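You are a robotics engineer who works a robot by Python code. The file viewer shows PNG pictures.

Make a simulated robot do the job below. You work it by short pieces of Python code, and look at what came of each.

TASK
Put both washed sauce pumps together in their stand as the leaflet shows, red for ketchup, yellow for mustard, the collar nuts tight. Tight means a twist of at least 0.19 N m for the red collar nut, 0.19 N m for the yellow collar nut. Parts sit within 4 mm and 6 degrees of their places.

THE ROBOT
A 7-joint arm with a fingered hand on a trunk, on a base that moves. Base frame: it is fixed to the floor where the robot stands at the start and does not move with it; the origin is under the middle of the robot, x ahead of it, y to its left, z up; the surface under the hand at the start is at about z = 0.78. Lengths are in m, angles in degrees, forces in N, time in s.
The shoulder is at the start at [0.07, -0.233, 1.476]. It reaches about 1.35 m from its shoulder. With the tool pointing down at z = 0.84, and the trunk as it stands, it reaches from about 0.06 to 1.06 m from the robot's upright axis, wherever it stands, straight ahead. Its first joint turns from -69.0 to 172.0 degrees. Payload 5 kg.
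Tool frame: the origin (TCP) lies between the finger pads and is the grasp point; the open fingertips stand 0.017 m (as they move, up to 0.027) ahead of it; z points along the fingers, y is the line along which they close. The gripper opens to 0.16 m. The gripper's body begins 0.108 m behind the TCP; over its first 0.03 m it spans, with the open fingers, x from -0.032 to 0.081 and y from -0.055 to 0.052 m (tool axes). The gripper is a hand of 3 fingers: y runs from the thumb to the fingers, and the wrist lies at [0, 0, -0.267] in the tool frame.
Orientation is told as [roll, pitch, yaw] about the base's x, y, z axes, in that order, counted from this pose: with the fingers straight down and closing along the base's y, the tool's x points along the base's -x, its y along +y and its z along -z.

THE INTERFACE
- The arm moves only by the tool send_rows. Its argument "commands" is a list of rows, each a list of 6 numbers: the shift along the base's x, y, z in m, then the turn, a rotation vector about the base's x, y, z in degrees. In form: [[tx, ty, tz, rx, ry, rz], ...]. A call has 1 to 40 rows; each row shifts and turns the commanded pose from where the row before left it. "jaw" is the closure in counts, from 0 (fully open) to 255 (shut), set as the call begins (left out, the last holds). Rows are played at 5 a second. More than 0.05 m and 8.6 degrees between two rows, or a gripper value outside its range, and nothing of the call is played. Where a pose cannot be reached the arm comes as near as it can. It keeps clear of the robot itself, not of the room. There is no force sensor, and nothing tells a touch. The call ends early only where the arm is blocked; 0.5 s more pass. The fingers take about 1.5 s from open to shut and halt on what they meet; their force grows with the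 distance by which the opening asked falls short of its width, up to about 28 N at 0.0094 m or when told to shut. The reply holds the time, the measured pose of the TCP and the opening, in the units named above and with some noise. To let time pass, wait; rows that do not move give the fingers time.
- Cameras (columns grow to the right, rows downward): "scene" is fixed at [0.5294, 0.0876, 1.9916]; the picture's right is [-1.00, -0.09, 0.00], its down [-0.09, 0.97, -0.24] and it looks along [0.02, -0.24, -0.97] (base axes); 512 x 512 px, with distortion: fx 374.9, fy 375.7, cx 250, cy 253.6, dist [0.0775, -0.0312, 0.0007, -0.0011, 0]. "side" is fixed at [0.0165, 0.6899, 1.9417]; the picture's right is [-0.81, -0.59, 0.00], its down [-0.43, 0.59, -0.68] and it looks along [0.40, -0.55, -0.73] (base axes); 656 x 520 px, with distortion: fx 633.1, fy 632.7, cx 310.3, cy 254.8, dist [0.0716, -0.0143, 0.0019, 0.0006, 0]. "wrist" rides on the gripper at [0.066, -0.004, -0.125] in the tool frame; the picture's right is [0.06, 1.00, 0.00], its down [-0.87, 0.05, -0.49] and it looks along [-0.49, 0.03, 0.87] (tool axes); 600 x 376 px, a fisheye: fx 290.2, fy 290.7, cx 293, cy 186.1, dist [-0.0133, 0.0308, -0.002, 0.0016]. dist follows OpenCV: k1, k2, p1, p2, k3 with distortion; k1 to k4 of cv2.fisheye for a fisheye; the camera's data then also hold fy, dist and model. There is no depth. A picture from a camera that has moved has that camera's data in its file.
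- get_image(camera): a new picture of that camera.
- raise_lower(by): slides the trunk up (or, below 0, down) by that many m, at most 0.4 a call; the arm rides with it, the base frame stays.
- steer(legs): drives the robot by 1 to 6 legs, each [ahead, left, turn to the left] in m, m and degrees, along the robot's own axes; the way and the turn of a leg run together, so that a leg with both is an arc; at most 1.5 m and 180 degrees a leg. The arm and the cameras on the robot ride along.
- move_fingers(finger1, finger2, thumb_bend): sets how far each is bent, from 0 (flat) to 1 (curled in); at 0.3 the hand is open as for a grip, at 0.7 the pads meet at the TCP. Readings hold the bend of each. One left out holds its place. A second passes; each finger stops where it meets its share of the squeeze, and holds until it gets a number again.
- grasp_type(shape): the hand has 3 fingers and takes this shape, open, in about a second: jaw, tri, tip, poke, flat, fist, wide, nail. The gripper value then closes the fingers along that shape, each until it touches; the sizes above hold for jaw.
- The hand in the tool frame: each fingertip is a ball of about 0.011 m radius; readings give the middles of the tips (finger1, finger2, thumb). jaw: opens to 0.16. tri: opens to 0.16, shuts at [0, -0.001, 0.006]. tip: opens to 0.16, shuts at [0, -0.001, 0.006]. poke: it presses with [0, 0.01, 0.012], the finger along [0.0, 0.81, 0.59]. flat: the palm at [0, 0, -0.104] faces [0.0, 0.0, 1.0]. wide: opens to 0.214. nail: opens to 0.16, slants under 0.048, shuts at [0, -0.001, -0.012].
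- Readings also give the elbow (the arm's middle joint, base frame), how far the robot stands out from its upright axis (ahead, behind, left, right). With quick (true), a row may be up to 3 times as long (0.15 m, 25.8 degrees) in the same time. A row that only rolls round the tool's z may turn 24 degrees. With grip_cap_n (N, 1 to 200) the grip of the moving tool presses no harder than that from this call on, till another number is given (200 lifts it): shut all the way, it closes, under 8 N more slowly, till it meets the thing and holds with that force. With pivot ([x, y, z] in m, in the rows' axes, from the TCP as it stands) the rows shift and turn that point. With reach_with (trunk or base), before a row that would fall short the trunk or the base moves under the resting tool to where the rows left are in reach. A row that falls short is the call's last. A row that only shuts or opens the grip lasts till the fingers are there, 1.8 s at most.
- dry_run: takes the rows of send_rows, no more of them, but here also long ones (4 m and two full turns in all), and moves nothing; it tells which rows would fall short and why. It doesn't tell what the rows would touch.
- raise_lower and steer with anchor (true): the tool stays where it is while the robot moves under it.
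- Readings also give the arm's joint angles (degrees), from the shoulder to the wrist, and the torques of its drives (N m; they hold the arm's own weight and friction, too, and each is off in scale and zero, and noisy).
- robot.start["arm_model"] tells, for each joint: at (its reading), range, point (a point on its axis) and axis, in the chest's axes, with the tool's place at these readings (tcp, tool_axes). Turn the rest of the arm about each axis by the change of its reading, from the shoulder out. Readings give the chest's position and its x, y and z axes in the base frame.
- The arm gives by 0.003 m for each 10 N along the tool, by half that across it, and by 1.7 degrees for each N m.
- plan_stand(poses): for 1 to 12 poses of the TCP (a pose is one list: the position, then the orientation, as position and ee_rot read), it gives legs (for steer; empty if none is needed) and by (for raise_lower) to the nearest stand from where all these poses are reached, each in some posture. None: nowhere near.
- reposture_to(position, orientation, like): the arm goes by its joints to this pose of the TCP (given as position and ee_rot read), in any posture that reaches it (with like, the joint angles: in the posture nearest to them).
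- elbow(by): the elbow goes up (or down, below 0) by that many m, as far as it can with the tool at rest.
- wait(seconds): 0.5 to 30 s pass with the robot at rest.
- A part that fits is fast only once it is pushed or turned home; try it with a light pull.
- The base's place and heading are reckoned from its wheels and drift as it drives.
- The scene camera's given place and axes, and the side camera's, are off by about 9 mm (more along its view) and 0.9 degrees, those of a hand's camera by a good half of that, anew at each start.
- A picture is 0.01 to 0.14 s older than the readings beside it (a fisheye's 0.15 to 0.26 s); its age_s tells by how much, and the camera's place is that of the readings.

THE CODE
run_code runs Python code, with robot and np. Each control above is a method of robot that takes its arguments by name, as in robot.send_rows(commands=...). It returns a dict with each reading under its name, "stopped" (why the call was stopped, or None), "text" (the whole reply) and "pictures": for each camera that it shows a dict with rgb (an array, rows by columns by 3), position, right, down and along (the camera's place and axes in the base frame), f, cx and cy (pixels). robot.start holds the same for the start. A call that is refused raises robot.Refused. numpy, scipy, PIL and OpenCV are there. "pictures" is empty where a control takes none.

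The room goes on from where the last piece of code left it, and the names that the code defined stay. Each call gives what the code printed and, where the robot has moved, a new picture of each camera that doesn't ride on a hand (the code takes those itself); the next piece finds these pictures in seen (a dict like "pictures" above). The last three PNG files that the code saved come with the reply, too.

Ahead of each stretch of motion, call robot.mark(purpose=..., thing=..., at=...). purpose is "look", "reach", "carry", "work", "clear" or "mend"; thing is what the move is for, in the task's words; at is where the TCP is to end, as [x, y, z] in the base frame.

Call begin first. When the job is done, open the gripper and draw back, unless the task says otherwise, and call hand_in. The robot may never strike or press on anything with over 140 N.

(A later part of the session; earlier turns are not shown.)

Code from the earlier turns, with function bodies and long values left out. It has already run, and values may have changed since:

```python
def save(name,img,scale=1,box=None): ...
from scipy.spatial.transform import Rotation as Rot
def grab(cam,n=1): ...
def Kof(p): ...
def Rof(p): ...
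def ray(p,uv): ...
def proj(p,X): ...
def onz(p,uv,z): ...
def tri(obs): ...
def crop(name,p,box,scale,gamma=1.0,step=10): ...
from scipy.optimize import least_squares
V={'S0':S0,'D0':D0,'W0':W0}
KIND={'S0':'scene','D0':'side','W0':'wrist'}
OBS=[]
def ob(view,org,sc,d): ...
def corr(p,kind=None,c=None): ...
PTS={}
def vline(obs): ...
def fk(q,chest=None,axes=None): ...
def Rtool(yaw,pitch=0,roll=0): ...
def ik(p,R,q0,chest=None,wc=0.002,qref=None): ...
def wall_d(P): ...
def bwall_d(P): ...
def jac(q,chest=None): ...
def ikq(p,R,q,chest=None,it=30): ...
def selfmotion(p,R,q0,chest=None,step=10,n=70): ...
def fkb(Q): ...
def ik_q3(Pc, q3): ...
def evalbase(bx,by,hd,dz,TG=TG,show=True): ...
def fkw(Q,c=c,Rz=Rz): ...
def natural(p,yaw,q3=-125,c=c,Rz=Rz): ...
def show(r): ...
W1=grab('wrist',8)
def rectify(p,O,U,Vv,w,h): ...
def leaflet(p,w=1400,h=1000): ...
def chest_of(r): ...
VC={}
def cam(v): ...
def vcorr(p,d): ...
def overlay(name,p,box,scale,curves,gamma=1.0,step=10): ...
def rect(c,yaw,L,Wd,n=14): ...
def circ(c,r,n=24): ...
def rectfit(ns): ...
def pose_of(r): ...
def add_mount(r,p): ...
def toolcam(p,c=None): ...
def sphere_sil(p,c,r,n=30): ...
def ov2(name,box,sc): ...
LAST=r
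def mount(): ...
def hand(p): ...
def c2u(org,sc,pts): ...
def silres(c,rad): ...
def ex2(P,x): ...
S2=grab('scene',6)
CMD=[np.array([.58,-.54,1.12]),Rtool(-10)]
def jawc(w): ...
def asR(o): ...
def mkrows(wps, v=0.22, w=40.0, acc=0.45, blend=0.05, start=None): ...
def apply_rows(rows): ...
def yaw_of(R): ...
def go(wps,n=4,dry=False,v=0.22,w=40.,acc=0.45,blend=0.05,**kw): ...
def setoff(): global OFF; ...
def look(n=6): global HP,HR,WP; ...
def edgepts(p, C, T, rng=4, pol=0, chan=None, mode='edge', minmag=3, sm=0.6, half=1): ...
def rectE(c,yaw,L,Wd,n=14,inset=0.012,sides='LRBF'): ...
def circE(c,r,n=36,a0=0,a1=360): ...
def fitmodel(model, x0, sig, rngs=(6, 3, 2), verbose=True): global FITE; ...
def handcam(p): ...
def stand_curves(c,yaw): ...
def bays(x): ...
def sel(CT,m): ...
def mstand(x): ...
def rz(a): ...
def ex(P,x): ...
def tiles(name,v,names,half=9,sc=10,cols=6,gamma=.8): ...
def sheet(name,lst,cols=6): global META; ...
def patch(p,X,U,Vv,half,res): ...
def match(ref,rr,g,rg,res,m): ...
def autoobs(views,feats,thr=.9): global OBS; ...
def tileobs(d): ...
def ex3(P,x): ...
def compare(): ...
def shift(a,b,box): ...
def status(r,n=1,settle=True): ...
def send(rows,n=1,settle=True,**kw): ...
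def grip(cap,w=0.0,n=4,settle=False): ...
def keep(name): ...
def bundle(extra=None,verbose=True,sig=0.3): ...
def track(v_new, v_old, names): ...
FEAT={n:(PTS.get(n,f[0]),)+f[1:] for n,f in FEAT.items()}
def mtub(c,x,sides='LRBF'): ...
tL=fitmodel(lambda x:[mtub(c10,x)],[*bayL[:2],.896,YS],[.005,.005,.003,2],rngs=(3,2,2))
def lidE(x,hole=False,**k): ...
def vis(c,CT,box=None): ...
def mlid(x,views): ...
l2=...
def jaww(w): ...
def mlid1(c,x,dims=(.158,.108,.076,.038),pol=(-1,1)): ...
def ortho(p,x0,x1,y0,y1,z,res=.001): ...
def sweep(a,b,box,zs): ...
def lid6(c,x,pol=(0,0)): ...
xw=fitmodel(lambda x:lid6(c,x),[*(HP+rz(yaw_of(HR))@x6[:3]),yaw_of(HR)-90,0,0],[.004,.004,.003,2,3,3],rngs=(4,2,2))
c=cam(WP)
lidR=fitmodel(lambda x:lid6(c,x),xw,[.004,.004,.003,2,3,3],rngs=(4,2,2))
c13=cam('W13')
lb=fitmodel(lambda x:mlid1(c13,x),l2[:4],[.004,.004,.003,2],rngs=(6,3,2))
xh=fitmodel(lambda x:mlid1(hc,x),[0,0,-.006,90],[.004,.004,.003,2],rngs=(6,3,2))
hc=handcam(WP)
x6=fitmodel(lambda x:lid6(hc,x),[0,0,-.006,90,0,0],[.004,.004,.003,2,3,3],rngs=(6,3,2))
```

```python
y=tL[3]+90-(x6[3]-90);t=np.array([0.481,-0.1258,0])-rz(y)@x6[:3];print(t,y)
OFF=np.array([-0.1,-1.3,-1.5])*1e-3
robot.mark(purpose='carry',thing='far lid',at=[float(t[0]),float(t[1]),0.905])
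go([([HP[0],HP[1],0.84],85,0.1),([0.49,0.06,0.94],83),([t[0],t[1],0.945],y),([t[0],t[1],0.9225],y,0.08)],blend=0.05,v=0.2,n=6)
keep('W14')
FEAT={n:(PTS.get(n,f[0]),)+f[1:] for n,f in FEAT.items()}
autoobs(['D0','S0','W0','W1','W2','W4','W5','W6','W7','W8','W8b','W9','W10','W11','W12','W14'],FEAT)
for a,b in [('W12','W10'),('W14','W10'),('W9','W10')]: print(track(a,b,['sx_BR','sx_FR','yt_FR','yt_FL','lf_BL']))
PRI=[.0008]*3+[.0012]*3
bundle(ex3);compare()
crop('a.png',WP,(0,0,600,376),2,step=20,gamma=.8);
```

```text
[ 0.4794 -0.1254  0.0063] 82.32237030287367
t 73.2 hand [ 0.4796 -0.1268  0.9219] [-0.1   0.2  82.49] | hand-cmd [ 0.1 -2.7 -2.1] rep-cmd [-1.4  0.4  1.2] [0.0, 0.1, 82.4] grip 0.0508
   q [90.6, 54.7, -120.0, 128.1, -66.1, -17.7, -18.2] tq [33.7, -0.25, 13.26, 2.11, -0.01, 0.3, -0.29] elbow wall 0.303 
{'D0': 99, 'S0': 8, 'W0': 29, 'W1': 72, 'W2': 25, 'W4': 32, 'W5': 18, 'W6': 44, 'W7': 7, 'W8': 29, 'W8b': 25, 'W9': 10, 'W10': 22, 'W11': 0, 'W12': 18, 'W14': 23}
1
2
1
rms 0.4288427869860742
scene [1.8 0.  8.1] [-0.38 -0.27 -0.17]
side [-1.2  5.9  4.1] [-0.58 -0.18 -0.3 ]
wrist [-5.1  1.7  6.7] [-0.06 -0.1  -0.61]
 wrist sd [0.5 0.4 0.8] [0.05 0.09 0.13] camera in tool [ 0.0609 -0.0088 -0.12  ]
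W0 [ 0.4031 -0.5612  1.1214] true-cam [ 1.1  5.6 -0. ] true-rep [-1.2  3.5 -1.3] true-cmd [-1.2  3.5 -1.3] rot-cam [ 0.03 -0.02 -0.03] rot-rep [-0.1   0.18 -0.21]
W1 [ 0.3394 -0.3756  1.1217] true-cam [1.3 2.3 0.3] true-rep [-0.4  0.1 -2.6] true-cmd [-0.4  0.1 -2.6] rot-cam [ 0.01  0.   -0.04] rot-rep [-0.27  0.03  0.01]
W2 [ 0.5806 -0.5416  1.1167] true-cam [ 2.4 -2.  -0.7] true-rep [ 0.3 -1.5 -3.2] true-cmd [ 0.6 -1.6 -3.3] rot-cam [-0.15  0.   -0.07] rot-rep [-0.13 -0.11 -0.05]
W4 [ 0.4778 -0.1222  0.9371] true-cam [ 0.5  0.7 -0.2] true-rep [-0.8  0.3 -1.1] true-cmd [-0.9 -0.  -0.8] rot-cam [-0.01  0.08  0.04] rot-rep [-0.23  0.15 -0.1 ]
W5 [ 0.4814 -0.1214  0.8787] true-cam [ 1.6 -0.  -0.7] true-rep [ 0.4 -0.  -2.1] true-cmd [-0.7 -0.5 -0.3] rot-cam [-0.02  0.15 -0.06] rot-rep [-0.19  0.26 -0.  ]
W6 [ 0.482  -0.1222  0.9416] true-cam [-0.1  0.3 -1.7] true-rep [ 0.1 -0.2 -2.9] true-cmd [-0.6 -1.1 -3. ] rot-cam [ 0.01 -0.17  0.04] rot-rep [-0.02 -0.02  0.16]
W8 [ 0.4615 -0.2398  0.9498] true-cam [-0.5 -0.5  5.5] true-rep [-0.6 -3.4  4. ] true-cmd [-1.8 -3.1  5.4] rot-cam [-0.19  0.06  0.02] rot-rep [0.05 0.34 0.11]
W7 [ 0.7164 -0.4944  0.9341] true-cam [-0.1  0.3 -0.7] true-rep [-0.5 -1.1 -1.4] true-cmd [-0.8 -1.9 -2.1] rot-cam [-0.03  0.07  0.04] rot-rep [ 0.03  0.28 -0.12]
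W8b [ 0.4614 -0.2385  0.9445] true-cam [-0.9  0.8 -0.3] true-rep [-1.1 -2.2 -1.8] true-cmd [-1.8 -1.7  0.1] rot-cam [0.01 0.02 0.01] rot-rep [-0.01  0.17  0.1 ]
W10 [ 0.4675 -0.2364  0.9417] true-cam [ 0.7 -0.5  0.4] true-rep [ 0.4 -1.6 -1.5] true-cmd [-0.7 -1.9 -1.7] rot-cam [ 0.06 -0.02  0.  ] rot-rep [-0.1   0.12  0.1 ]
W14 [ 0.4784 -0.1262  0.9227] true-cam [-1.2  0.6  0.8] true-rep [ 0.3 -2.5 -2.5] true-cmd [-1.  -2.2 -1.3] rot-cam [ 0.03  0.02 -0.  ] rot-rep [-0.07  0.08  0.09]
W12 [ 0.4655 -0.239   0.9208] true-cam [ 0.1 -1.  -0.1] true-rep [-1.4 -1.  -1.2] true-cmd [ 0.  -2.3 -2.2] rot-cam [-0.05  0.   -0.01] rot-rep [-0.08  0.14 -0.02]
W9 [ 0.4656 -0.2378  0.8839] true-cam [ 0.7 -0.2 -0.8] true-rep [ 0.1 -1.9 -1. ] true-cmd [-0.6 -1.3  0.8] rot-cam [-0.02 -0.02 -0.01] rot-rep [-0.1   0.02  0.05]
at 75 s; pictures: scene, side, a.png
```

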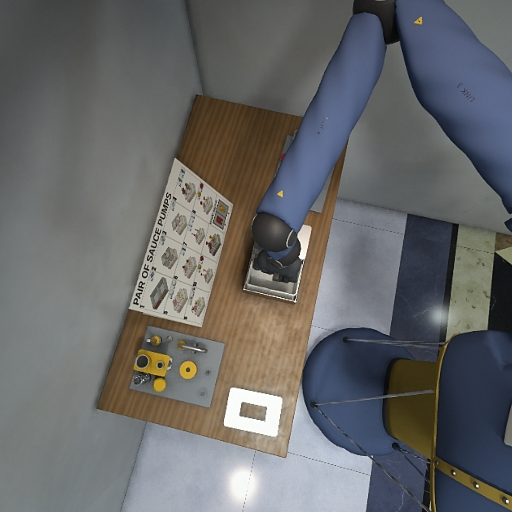

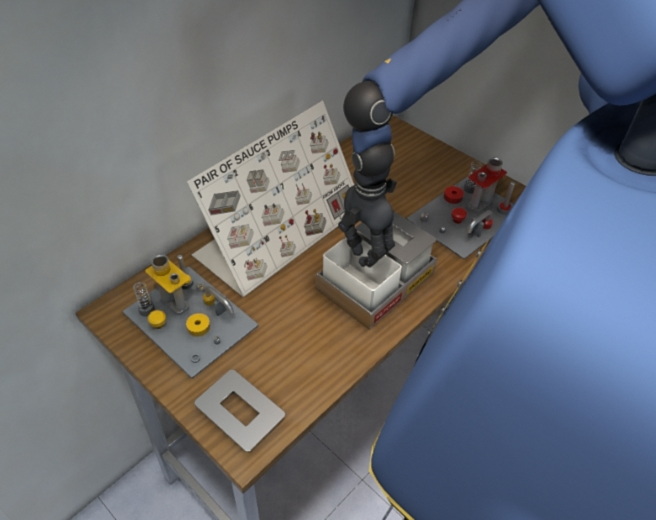

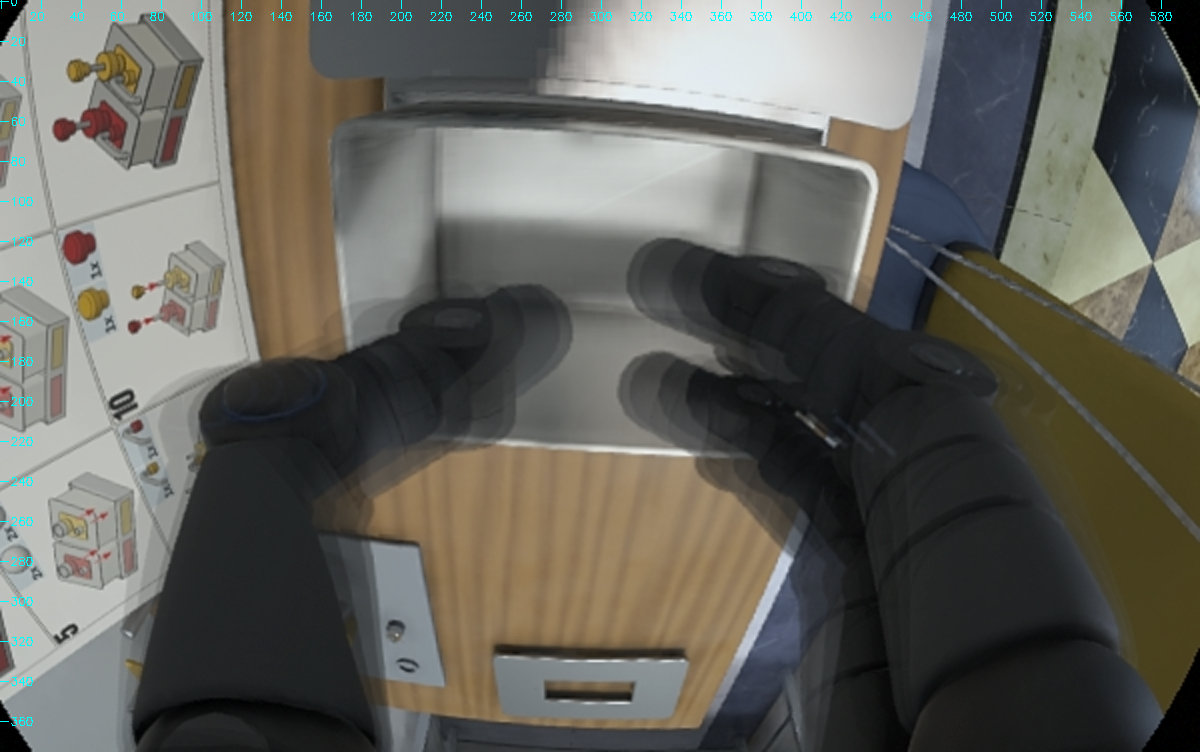

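```python
T=toolcam(W1)
def onx(uv,xx):
    d=ray(T,uv)[0];return (T['position']+d*(xx-T['position'][0])/d[0]).round(4)
for nm,th,f1,tp in [('0.160',[(111,156.5),(93,202)],[(496,154.5),(528.5,197.5)],(-.091,.0896)),('0.156 held',[(114.5,156),(90,204)],[(494,154),(531,198)],(-.0875,.087)),('0.129',[(126,157),(72,204)],[(486,153),(537,199.5)],(-.0772,.075)),('0.092',[(153,158.5),(76,204)],[(463,149),(526,196)],(-.0619,.0555))]:
    print(nm,tp,'thumb dip',onx(th[0],.013),'pip',onx(th[1],.016),'| f1 dip',onx(f1[0],.027),'pip',onx(f1[1],.029))
S14=grab('scene',6);D14=grab('side',6);c14=cam('W14')
l2n=fitmodel(lambda x:mlid1(cam(D14),x)+mlid1(c14,x),[l2[0]+.007,l2[1]-.006,.7885,-4],[.006,.006,.001,4],rngs=(6,3,2))
overlay('a.png',cam(D14),(180,355,310,470),7,[rect(l2n[:3],l2n[3],.158,.108),rect(l2n[:3],l2n[3],.076,.038)]);
print(LAST['fingertips'])
```

```text
0.160 (-0.091, 0.0896) thumb dip [ 0.013  -0.0851 -0.0199] pip [ 0.016  -0.067  -0.0586] | f1 dip [ 0.027   0.0826 -0.0207] pip [ 0.029   0.0653 -0.0616]
0.156 held (-0.0875, 0.087) thumb dip [ 0.013  -0.0836 -0.0193] pip [ 0.016  -0.0674 -0.0597] | f1 dip [ 0.027   0.0816 -0.0205] pip [ 0.029   0.0664 -0.0618]
0.129 (-0.0772, 0.075) thumb dip [ 0.013  -0.077  -0.0199] pip [ 0.016  -0.0743 -0.0609] | f1 dip [ 0.027   0.0764 -0.0208] pip [ 0.029   0.0688 -0.0625]
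0.092 (-0.0619, 0.0555) thumb dip [ 0.013  -0.0634 -0.0203] pip [ 0.016  -0.0727 -0.0606] | f1 dip [ 0.027  0.064 -0.02 ] pip [ 0.029   0.0648 -0.0608]
fit [ 0.5067  0.2691  0.7885 -5.252 ] n [56, 32, 56, 32] med res 0.10 sd [0.0001 0.0001 0.0001 0.1307]
[[0.0157, 0.0333, 0.0057], [-0.0154, 0.0335, 0.0054], [0.0004, -0.0408, 0.0055]]
at 75 s; pictures: a.png
```

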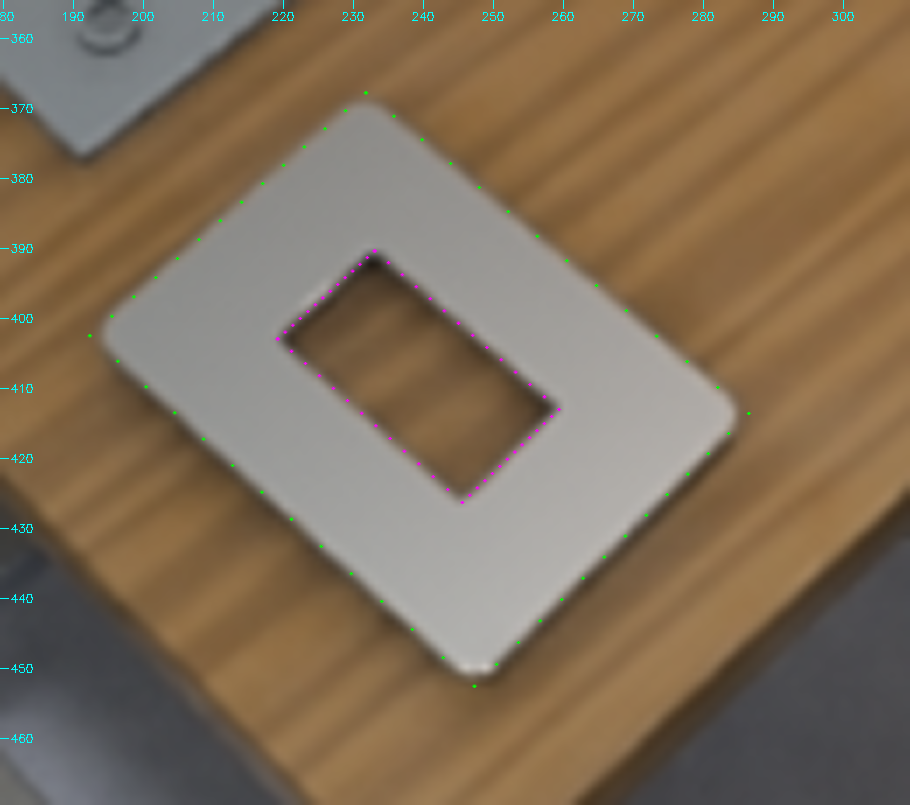

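```python
look();keep('W15');c15=cam('W15')
tL=fitmodel(lambda x:[mtub(cam('W14'),x)],tL,[.003,.003,.002,2],rngs=(3,2,2))
def Rlean(yaw,lean):
    # lean>0 lowers the thumb side
    return rz(yaw)@Rot.from_euler('x',lean,degrees=True).as_matrix()@np.diag([-1,1,-1.])
print((Rlean(0,.6)@np.array([0,-.09,0])))
OFF=np.array([0.2,-1.6,-1.0])*1e-3
robot.mark(purpose='mend',thing='far lid',at=[float(l2n[0]),float(l2n[1]),0.794])
R=Rlean(l2n[3]+90,.6)
go([([0.49,0.10,0.935],84),([l2n[0],l2n[1],0.875],R),([l2n[0],l2n[1],0.835],R)],n=6,blend=0.07,v=0.24,jaw=jaww(0.176))
keep('W16');c16=cam('W16')
lb=fitmodel(lambda x:mlid1(c16,x),l2n[:4],[.004,.004,.003,2],rngs=(6,3,2));print(LAST['fingertips'])
overlay('a.png',c16,(0,0,600,376),2,[rect(lb[:3],lb[3],.158,.108),rect(lb[:3],lb[3],.076,.038)],step=20,gamma=.8);
```

```text
hand [ 0.4796 -0.1268  0.9219] [-0.1   0.2  82.49] hand-cmd [ 0.1 -2.7 -2.1] age 0.257
fit [ 0.4811 -0.126   0.8972 -7.6364] n [40] med res 0.25 sd [0.0001 0.0001 0.0002 0.1244]
[ 0.     -0.09   -0.0009]
t 78.1 hand [0.5057 0.2685 0.8321] [ 0.41  0.1  84.81] | hand-cmd [-0.8 -2.1 -3.9] rep-cmd [ 0.9 -1.  -1.5] [0.7, 0.0, 84.7] grip 0.1767
   q [79.3, 8.6, -115.0, 109.5, -68.1, -18.4, 9.5] tq [44.77, -2.16, 14.74, 3.26, -0.11, 0.27, -0.28] elbow wall 0.699 
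fit [ 0.5059  0.269   0.7884 -5.23  ] n [56, 32] med res 0.20 sd [0.     0.0001 0.0001 0.0697]
[[0.0147, 0.1, 0.002], [-0.0147, 0.0987, 0.0014], [0.0003, -0.0995, -0.0001]]
at 78 s; pictures: scene, side, a.png
```

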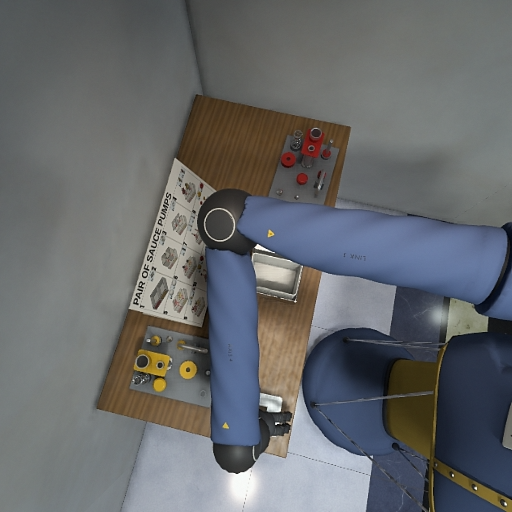

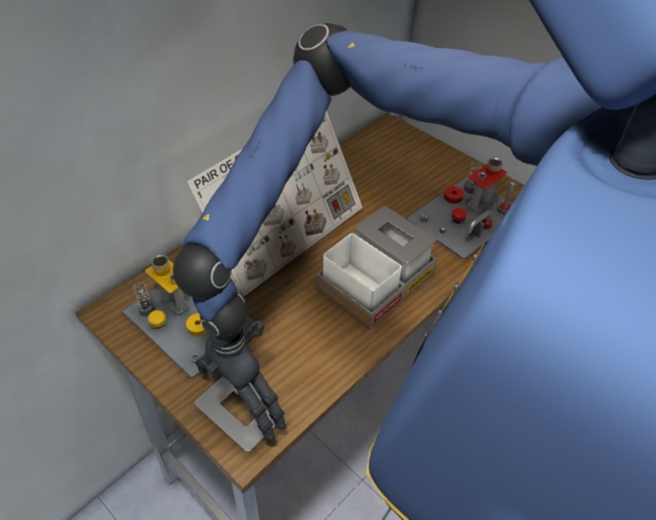

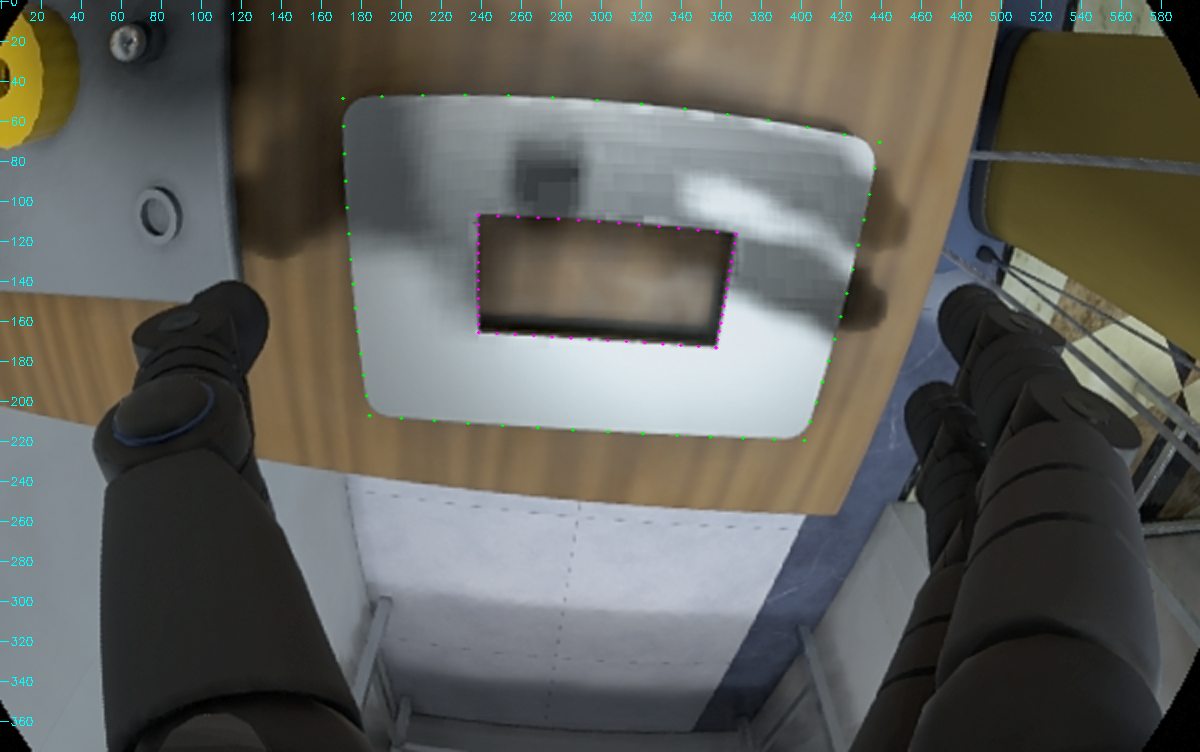

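```python
setoff();R=Rlean(lb[3]+90,.75)
go([([lb[0],lb[1],lb[2]+0.0045],R)],v=0.07,jaw=jaww(0.167),n=3)
print(LAST['fingertips'])
hc=handcam(WP);xh=fitmodel(lambda x:lid6(hc,x),[0,0,-.005,90,0,0],[.004,.004,.003,2,3,3],rngs=(6,3,2))
if abs(xh[1])<.003 and xh[2]>-.0062:
    send([[0]*6]*4,settle=False,jaw=255,grip_cap_n=24,n=3);print(LAST['fingertips'])
    hc=handcam(WP);x6=fitmodel(lambda x:lid6(hc,x),xh,[.004,.004,.003,2,3,3],rngs=(4,3,2))
    send([[0,0,z,0,0,0] for z in (.002,.003,.005,.006,.006,.004)],n=3);print(LAST['fingertips'])
    hc=handcam(WP);x6=fitmodel(lambda x:lid6(hc,x),x6,[.004,.004,.003,2,3,3],rngs=(4,3,2))
overlay('a.png',hc,(0,0,600,376),2,[m[1] for m in lid6(hc,x6)],step=20,gamma=.8);
```

```text
t 79.9 hand [0.5053 0.2693 0.7949] [ 0.57  0.05 84.86] | hand-cmd [-1.4 -1.8 -1.9] rep-cmd [-0.3 -1.9 -0.6] [0.8, 0.0, 84.7] grip 0.1643
   q [76.8, 8.3, -116.9, 106.4, -65.6, -20.0, 6.6] tq [44.55, -1.06, 14.25, 2.57, -0.08, 0.28, -0.34] elbow wall 0.701 
[[0.0148, 0.0941, 0.0047], [-0.0148, 0.0943, 0.0046], [0.0005, -0.0952, 0.0033]]
fit [ 0.0009 -0.0006 -0.0053 89.9284  0.2374  0.698 ] n [56, 32] med res 0.11 sd [0.     0.0001 0.0001 0.0572 0.0896 0.0878]
t 81.4 hand [0.5061 0.2687 0.7959] [ 0.38  0.14 84.75] | hand-cmd [-0.6 -2.4 -0.9] rep-cmd [-1.8 -1.7  0.1] [0.6, 0.0, 84.7] grip 0.1543
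   q [76.9, 8.2, -116.9, 106.5, -65.7, -20.2, 6.8] tq [42.07, -2.17, 13.84, 2.99, 0.09, 0.36, -0.33] elbow wall 0.701 
[[0.0149, 0.0881, 0.0071], [-0.015, 0.0871, 0.007], [-0.0002, -0.0876, 0.0048]]
fit [ 0.0009 -0.0005 -0.0065 89.9173  0.2356  0.5573] n [52, 32] med res 0.11 sd [0.0001 0.0001 0.0001 0.0599 0.094  0.0935]
t 83.5 hand [0.5071 0.2688 0.8206] [ 0.58  0.12 84.73] | hand-cmd [ 0.4 -2.3 -2.2] rep-cmd [ 0.3 -0.8 -1.4] [0.8, 0.0, 84.7] grip 0.1543
   q [78.5, 8.6, -115.6, 108.4, -67.3, -18.9, 8.4] tq [45.37, -3.06, 15.37, 2.51, -0.14, 0.04, -0.25] elbow wall 0.698 
[[0.0149, 0.0881, 0.0071], [-0.015, 0.0871, 0.007], [-0.0002, -0.0876, 0.0048]]
fit [ 0.0009 -0.0004 -0.007  89.9051  0.0317  0.4377] n [51, 31] med res 0.17 sd [0.     0.0001 0.0001 0.0581 0.1138 0.1092]
at 83 s; pictures: scene, side, a.png
```

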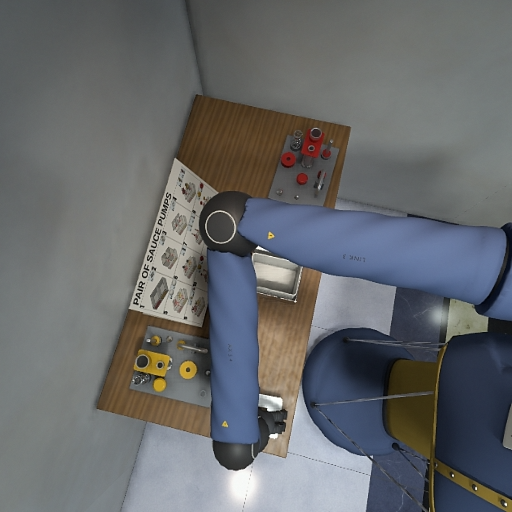

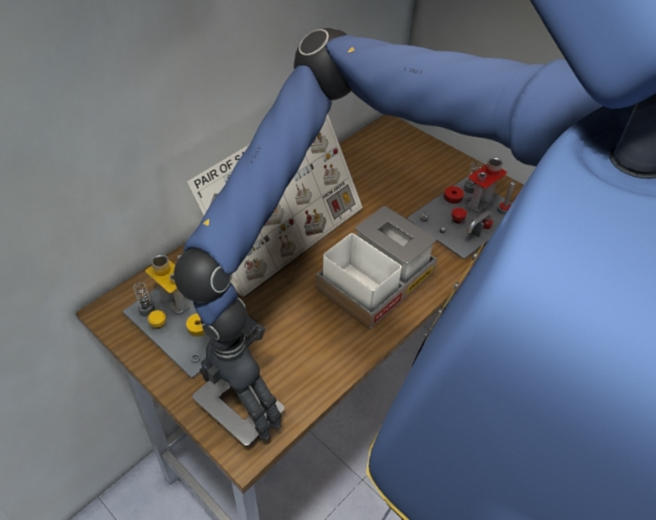

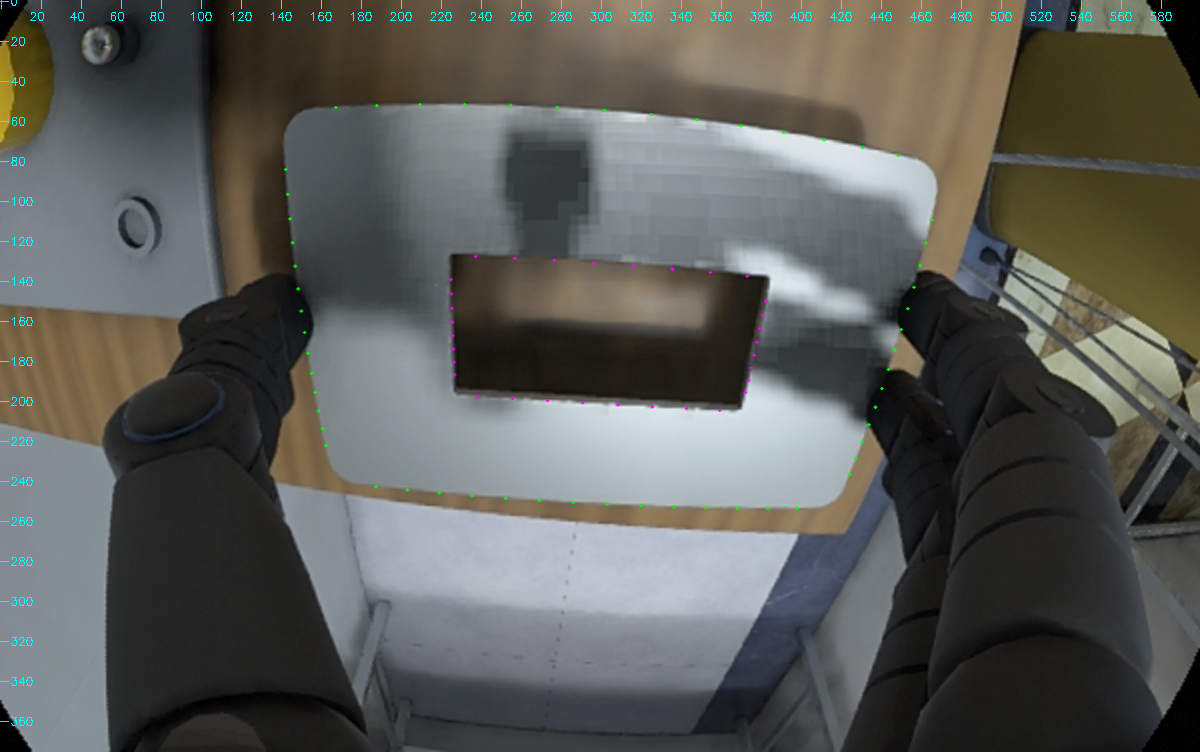

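```python
y=tL[3]+90-(x6[3]-90);t=np.array([0.4811,-0.126,0])-rz(y)@x6[:3];print(t,y);R=Rlean(y,.5)
OFF=np.array([-0.5,-2.2,-1.5])*1e-3
robot.mark(purpose='carry',thing='far lid',at=[float(t[0]),float(t[1]),0.905])
go([([0.495,0.10,0.86],R),([0.487,0.01,0.938],R),([t[0],t[1],0.94],R),([t[0],t[1],0.9225],R,0.06)],blend=0.05,v=0.15,acc=0.22,n=6)
keep('W17')
def localize(v,feats=None,refs=None,verbose=True):
    # solve this view's pose against known points, by matching patches with earlier views
    c=corr(V[v]);X_=[];U_=[]
    for n,(X,U,Vv,res) in (FEAT if feats is None else feats).items():
        obs=[(o[0],o[2]) for o in OBS if o[1]==n and o[0]!=v and KIND[o[0]]=='wrist']
        if n not in PTS or len(obs)<2: continue
        X=PTS[n];g,rs=patch(c,X,U,Vv,33,res)
        if g is None or rs>.003: continue
        cand=[(w_,)+patch(cam(w_),X,U,Vv,33,res) for w_,_ in obs];cand=sorted([k for k in cand if k[1] is not None],key=lambda k:k[2])[:2]
        for w_,g0,r0 in cand:
            m=match(g0,r0,g,rs,res,11)
            if m and m[0]>.9: X_.append(X);U_.append(proj(c,X+m[1][0]*U+m[1][1]*Vv)[0])
    if not X_: print('no matches');return
    s=least_squares(lambda d:np.r_[(proj(vcorr(c,d*1e-3),np.array(X_))-np.array(U_)).ravel()/.3,d/[.9,.9,.9,1.2,1.2,1.2]],np.zeros(6),loss='soft_l1')
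    VC[v]=s.x*1e-3;print('localized',v,len(X_),s.x[:3].round(1),np.degrees(s.x[3:]*1e-3).round(2),'res %.2f'%(np.median(np.abs(s.fun[:-6]))*.3))
localize('W17');c=cam('W17')
xw=fitmodel(lambda x:lid6(c,x),[*(HP+VC['W17'][:3]+rz(yaw_of(HR))@x6[:3]),yaw_of(HR)-90,0,0],[.004,.004,.003,2,3,3],rngs=(4,2,2))
overlay('a.png',c,(0,0,600,376),2,[np.concatenate([m[1] for m in lid6(c,xw)]),rect(lidR[:3],lidR[3],.158,.108)],step=20,gamma=.8);print(tL)
```

```text
[ 0.4806 -0.1269  0.007 ] 82.45847827505526
t 88.2 hand [ 0.481  -0.1268  0.9229] [ 0.5   0.19 82.41] | hand-cmd [-0.  -2.2 -1.1] rep-cmd [ 0.9 -0.6  0.2] [0.6, 0.0, 82.4] grip 0.1526
   q [91.6, 54.3, -121.1, 127.6, -65.6, -16.7, -18.3] tq [35.15, -0.45, 13.11, 1.93, -0.03, 0.19, -0.29] elbow wall 0.303 
localized W17 30 [-0.3 -1.   0.2] [-0.03 -0.    0.  ] res 0.03
fit [ 0.4821 -0.1272  0.9164 -7.7871 -0.6709 -0.064 ] n [49, 31] med res 0.19 sd [0.0001 0.0001 0.0001 0.0589 0.1181 0.1043]
[ 0.4811 -0.126   0.8972 -7.6364]
at 88 s; pictures: scene, side, a.png
```

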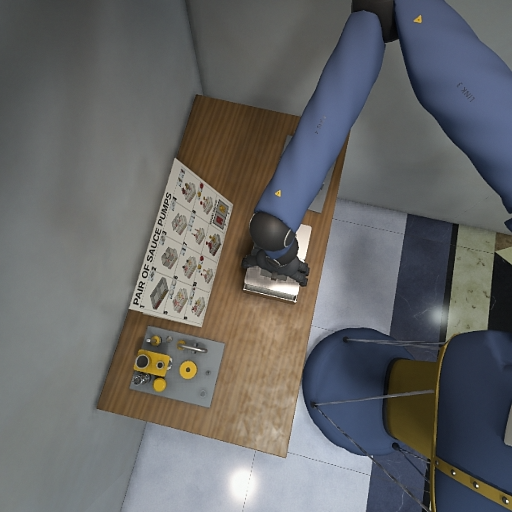

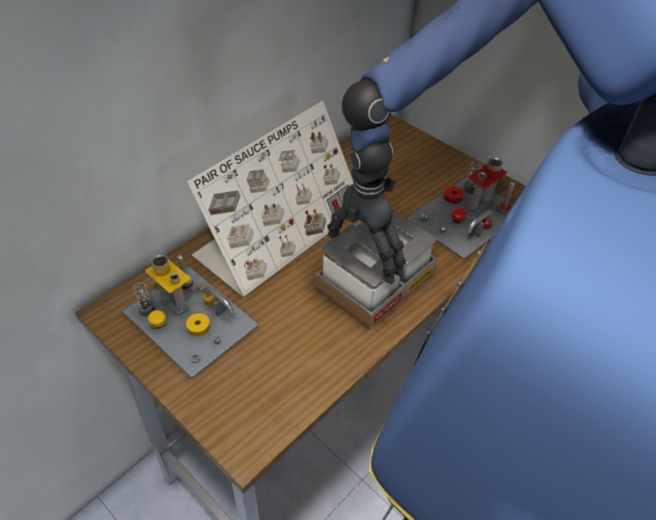

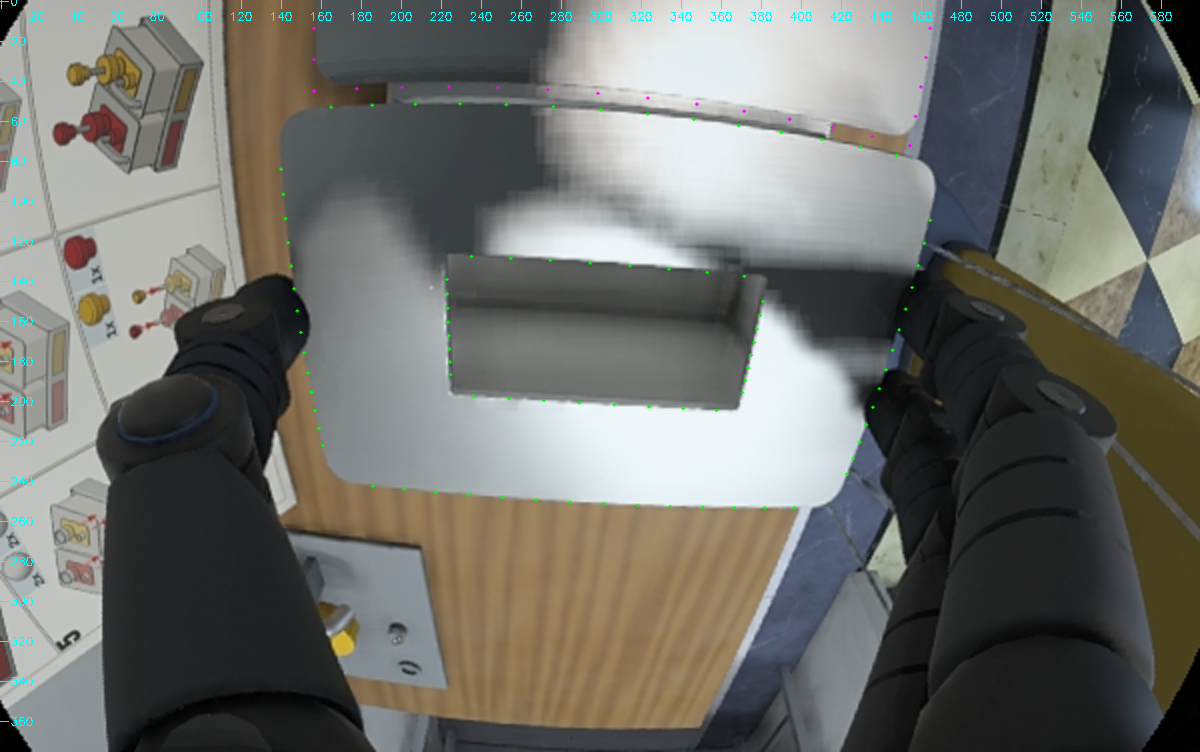

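```python
d=tL[:3]-xw[:3];d[2]=0;setoff();R=Rlean(yaw_of(CMD[1])+tL[3]-xw[3],.5);p=HP+d;print(d)
go([([p[0],p[1],HP[2]-0.003],R),([p[0],p[1],HP[2]-0.0182],R)],v=0.03,blend=.002,n=6)
keep('W18');localize('W18');c=cam('W18')
xw=fitmodel(lambda x:lid6(c,x),[*tL[:2],.899,tL[3],0,0],[.004,.004,.003,2,3,3],rngs=(4,2,2))
overlay('a.png',c,(0,0,600,376),2,[np.concatenate([m[1] for m in lid6(c,xw)]),rect(lidR[:3],lidR[3],.158,.108)],step=20,gamma=.8);
```

```text
[-0.001   0.0013  0.    ]
t 89.8 hand [ 0.4805 -0.1263  0.9065] [ 0.49  0.11 82.35] | hand-cmd [ 0.5 -2.9  0.7] rep-cmd [ 0.1 -1.8  0.4] [0.5, 0.0, 82.3] grip 0.1525
   q [90.4, 53.7, -122.1, 126.6, -63.9, -17.9, -19.0] tq [34.52, 1.09, 11.46, 2.37, -0.33, 0.2, -0.31] elbow wall 0.306 
localized W18 26 [-0.5 -0.1 -1.2] [-0.08  0.02  0.06] res 0.02
fit [ 0.4812 -0.1259  0.8988 -7.7459 -0.4616 -0.0019] n [48, 32] med res 0.19 sd [0.0001 0.0001 0.0001 0.0556 0.1288 0.1   ]
at 90 s; pictures: scene, side, a.png
```

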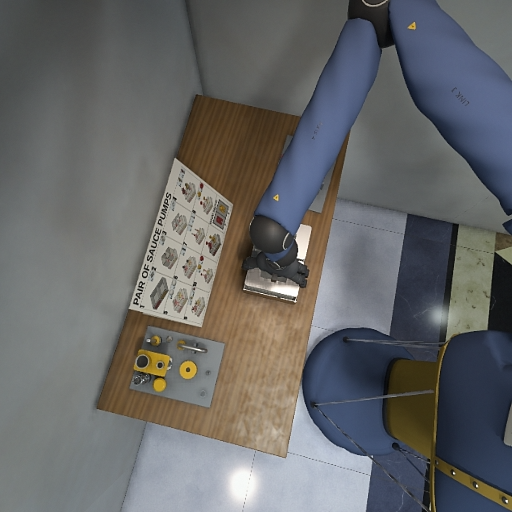

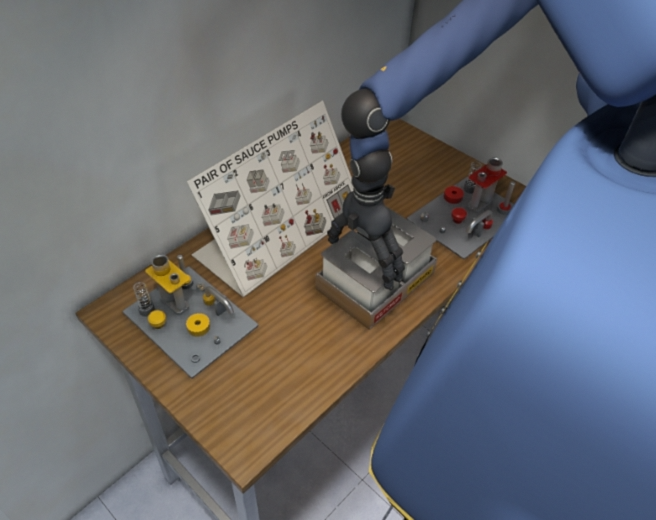

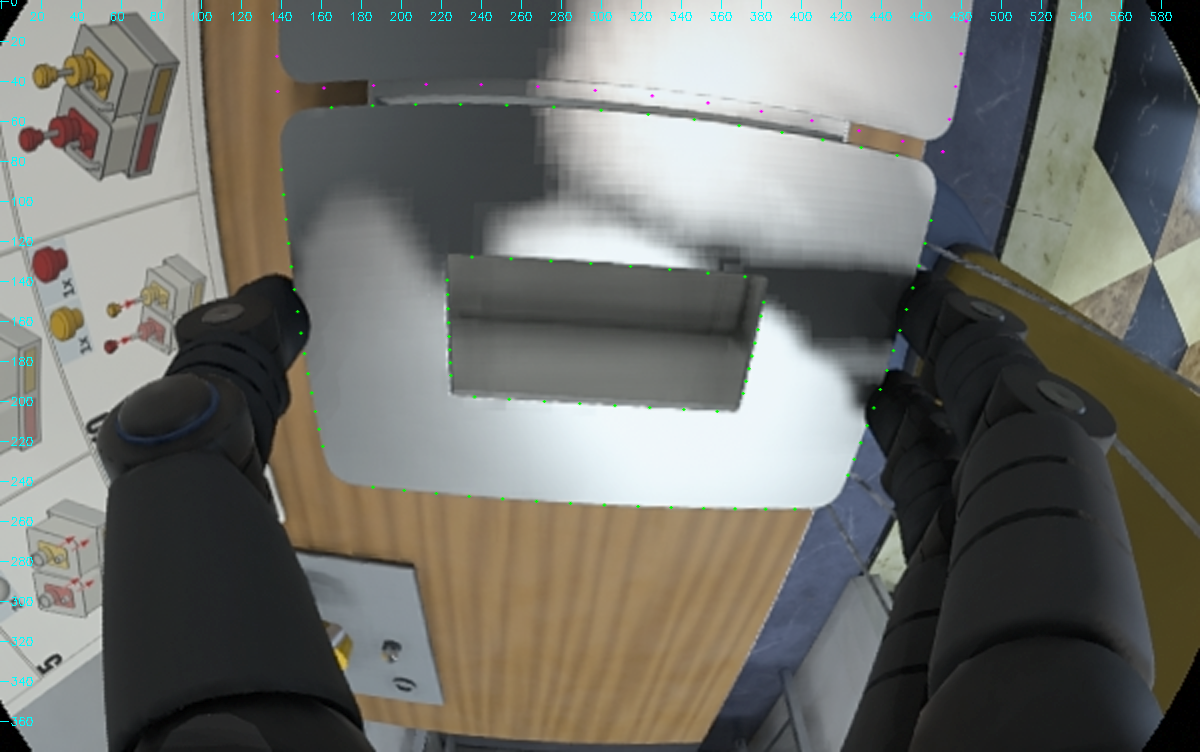

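```python
setoff()
robot.mark(purpose='clear',thing='far lid',at=[float(HP[0]),float(HP[1]),0.96])
send([[0]*6],jaw=jaww(0.178),settle=False,n=1)
go([([HP[0],HP[1],0.965],82.3)],n=6)
keep('W19');localize('W19');c=cam('W19')
lidL=fitmodel(lambda x:lid6(c,x),xw,[.004,.004,.003,2,3,3],rngs=(3,2,2))
overlay('a.png',c,(0,0,600,376),2,[np.concatenate([m[1] for m in lid6(c,lidL)]),rect(lidR[:3],lidR[3],.158,.108)],step=20,gamma=.8)
RED=[1.5,-.75,-.75];YEL=[.75,.75,-1.5]
def dirv(a): return np.array([np.cos(np.radians(a)),np.sin(np.radians(a)),0])
# body: x,y of barrel, z top, heading to outlet, r barrel, distance, dz outlet, r outlet, dz flange, flange centre, L, W
def mbody(c,x,col,rid=True):
    b=np.array(x[:3]);u=dirv(x[3]);o=b+u*x[5]-[0,0,x[6]];f=b+u*x[9]-[0,0,x[8]]
    out=[(c,*rectE(f,x[3],x[10],x[11],n=10,inset=.007),dict(pol=-1,minmag=5,chan=col))]
    if rid: out+=[(c,*circE(b,x[4]),dict(pol=1,mode='ridge',minmag=4)),(c,*circE(o,x[7],24),dict(pol=1,mode='ridge',minmag=4))]
    return out
b0=[*PTS['r_bar'],78.4,.0175,.046,.014,.009,.03,.02,.094,.056]
bR=fitmodel(lambda x:mbody(cam('W0'),x,RED)+mbody(cam('W1'),x,RED)+mbody(cam('D0'),x,RED,False)+mbody(cam(S2),x,RED),b0,[.003,.003,.003,3,.002,.003,.004,.002,.006,.005,.008,.006],rngs=(4,3,2,1.5))
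def bodycurves(x,c): return [np.concatenate([m[1] for m in mbody(c,x,RED)])]
overlay('b.png',cam('W1'),(120,90,230,170),10,bodycurves(bR,c),gamma=.6);overlay('c.png',cam('D0'),(450,150,530,220),12,bodycurves(bR,c),gamma=.7);
```

```text
t 91.3 hand [ 0.4798 -0.1268  0.9041] [ 0.48  0.21 82.4 ] | hand-cmd [-0.3 -3.4 -1.7] rep-cmd [-0.8 -1.8 -0.3] [0.6, 0.1, 82.3] grip 0.1751
   q [90.4, 53.7, -122.1, 126.5, -63.9, -17.9, -19.1] tq [34.45, -0.09, 12.14, 1.17, -0.1, 0.12, -0.29] elbow wall 0.306 
t 93.0 hand [ 0.479  -0.1255  0.9632] [-0.03  0.02 82.4 ] | hand-cmd [-0.2 -1.7 -1.1] rep-cmd [ 0.2 -1.1  0.1] [0.0, -0.2, 82.4] grip 0.1751
   q [95.3, 55.3, -120.3, 130.6, -68.0, -14.3, -16.1] tq [33.24, -2.86, 12.42, 1.16, -0.17, 0.18, -0.33] elbow wall 0.294 
localized W19 38 [ 0.1 -0.7 -0.2] [-0.01  0.01  0.01] res 0.03
fit [ 0.4811 -0.1255  0.8983 -7.8309 -0.2939  0.0092] n [53, 32] med res 0.17 sd [0.0001 0.0001 0.0001 0.0863 0.1858 0.1756]
fit [ 0.3889 -0.5804  0.918  78.3593  0.0168  0.0459  0.0159  0.0086  0.0309  0.0189  0.0904  0.0565] n [37, 36, 24, 27, 21, 24, 34, 34, 36, 24] med res 0.12 sd [0.0001 0.0001 0.0003 0.1487 0.0001 0.0002 0.0004 0.0001 0.0004 0.0001 0.0002 0.0002]
at 93 s; pictures: scene, side, a.png, b.png, c.png
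```

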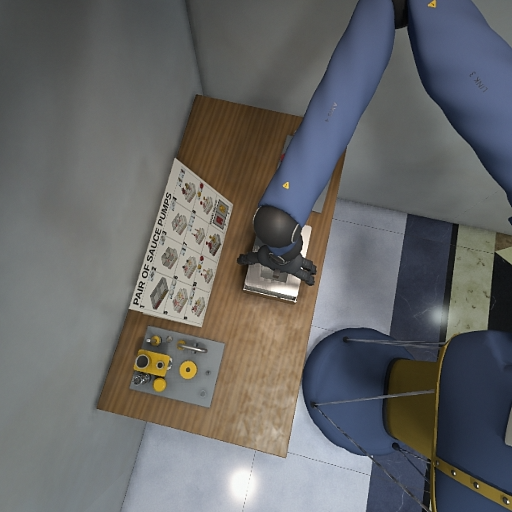

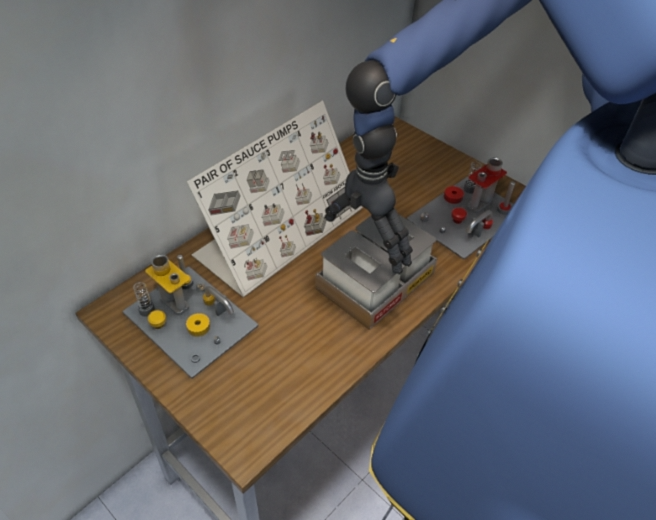

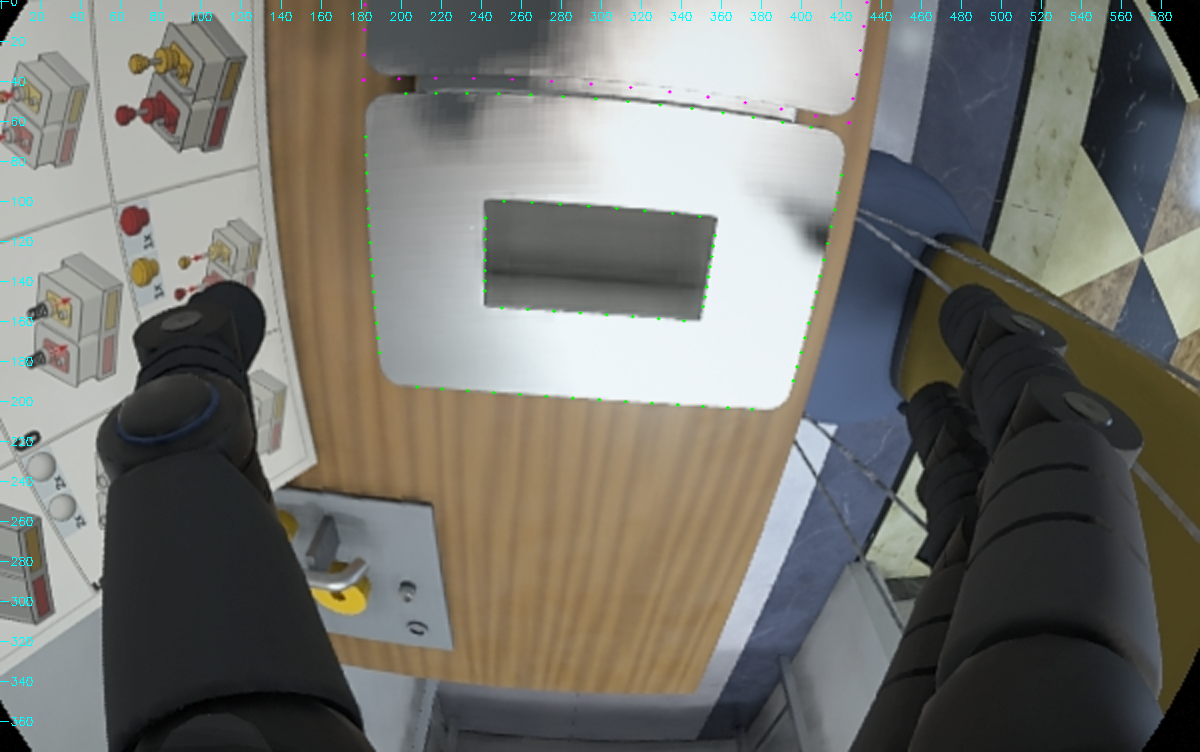

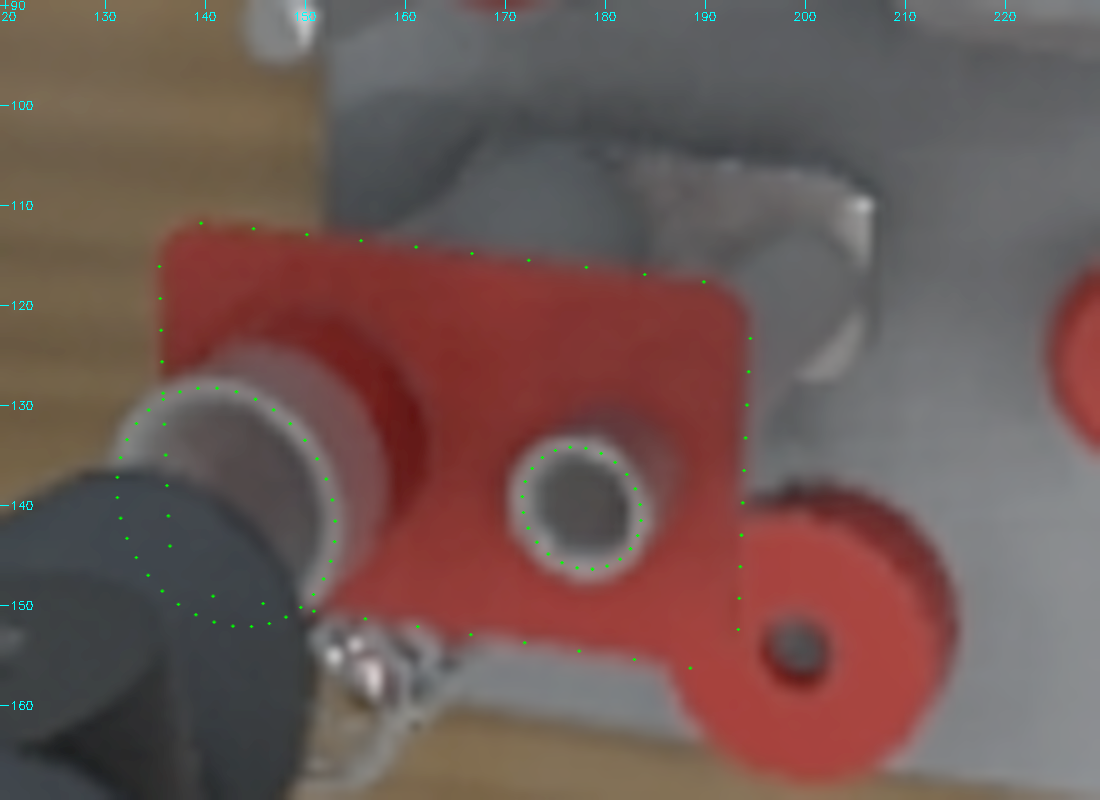

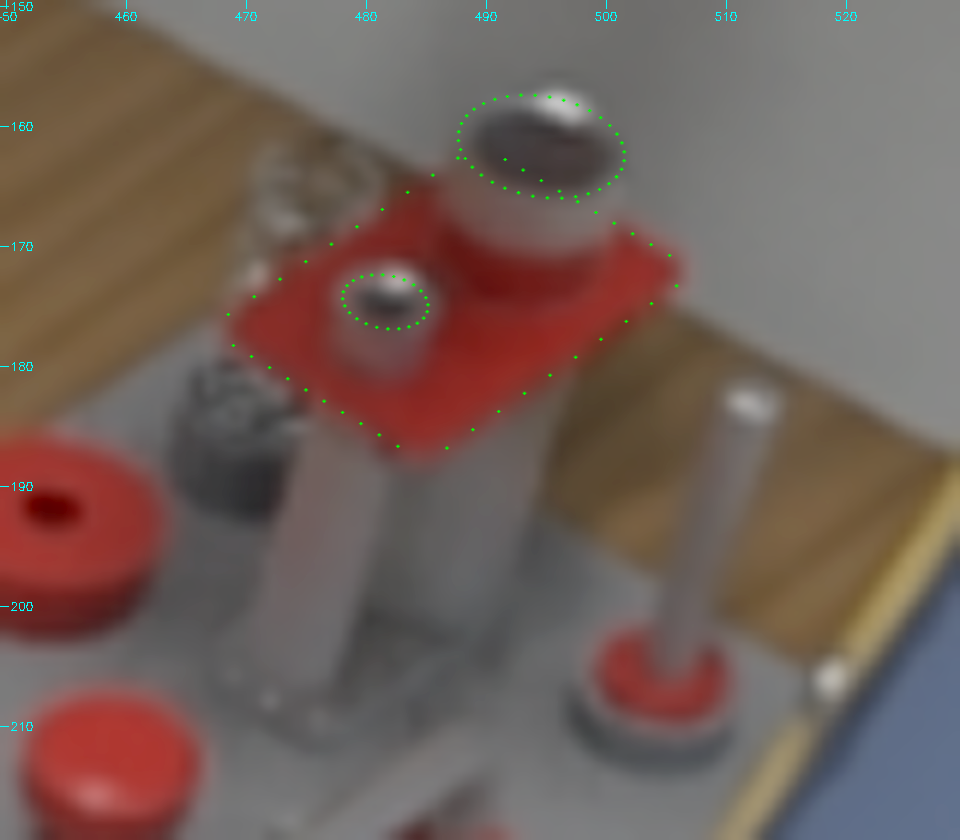

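```python
def fixdims(x): return np.r_[x[:4],bR[4:]]
bY=fixdims(fitmodel(lambda x:mbody(cam('D0'),fixdims(x),YEL,False)+mbody(cam('S0'),fixdims(x),YEL),[*PTS['y_bar'],171.8],[.003,.003,.003,3],rngs=(3,2,1.5)))
OFF=np.array([-0.3,-1.5,-1.3])*1e-3
robot.mark(purpose='reach',thing='yellow pump body',at=[float(bY[0]),float(bY[1]),0.911])
go([([0.60,0.10,0.99],125),([0.78,0.165,0.985],bY[3]),([bY[0],bY[1],0.96],bY[3])],jaw=jaww(0.06),n=6,blend=0.09)
keep('W20');c=cam('W20');print(LAST['fingertips'])
bY=fitmodel(lambda x:mbody(c,x,YEL),bY,[.003,.003,.002,2,.0005,.0005,.001,.0005,.001,.001,.0005,.0005],rngs=(6,3,2))
overlay('a.png',c,(0,0,600,376),2,bodycurves(bY,c),step=20,gamma=.8);crop('b.png',c,(220,20,400,230),5,gamma=.7);
```

```text
fit [  0.8192   0.1537   0.9199 172.4316] n [31, 35, 36, 24] med res 0.12 sd [0.0002 0.0002 0.0005 0.294 ]
t 97.1 hand [0.8219 0.155  0.959 ] [ -0.02   0.3  172.57] | hand-cmd [ 2.4 -0.2 -2.3] rep-cmd [ 1.5  0.4 -1.6] [0.0, 0.1, 172.7] grip 0.06
   q [96.1, 11.7, -120.3, 82.4, -61.9, 9.1, -106.4] tq [55.92, 0.84, 14.69, -5.16, -0.08, -0.03, -0.21] elbow wall 0.666 
[[0.0149, 0.04, 0.0057], [-0.0152, 0.0404, 0.007], [-0.0003, -0.0419, 0.004]]
fit [  0.8213   0.1554   0.919  172.3849   0.0168   0.0459   0.0162   0.0087   0.0314   0.0193   0.0904   0.0561] n [34, 36, 24] med res 0.13 sd [0.0005 0.0001 0.0012 0.102  0.0001 0.0004 0.0007 0.0001 0.001  0.0004 0.0004 0.0003]
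at 97 s; pictures: scene, side, a.png, b.png
```

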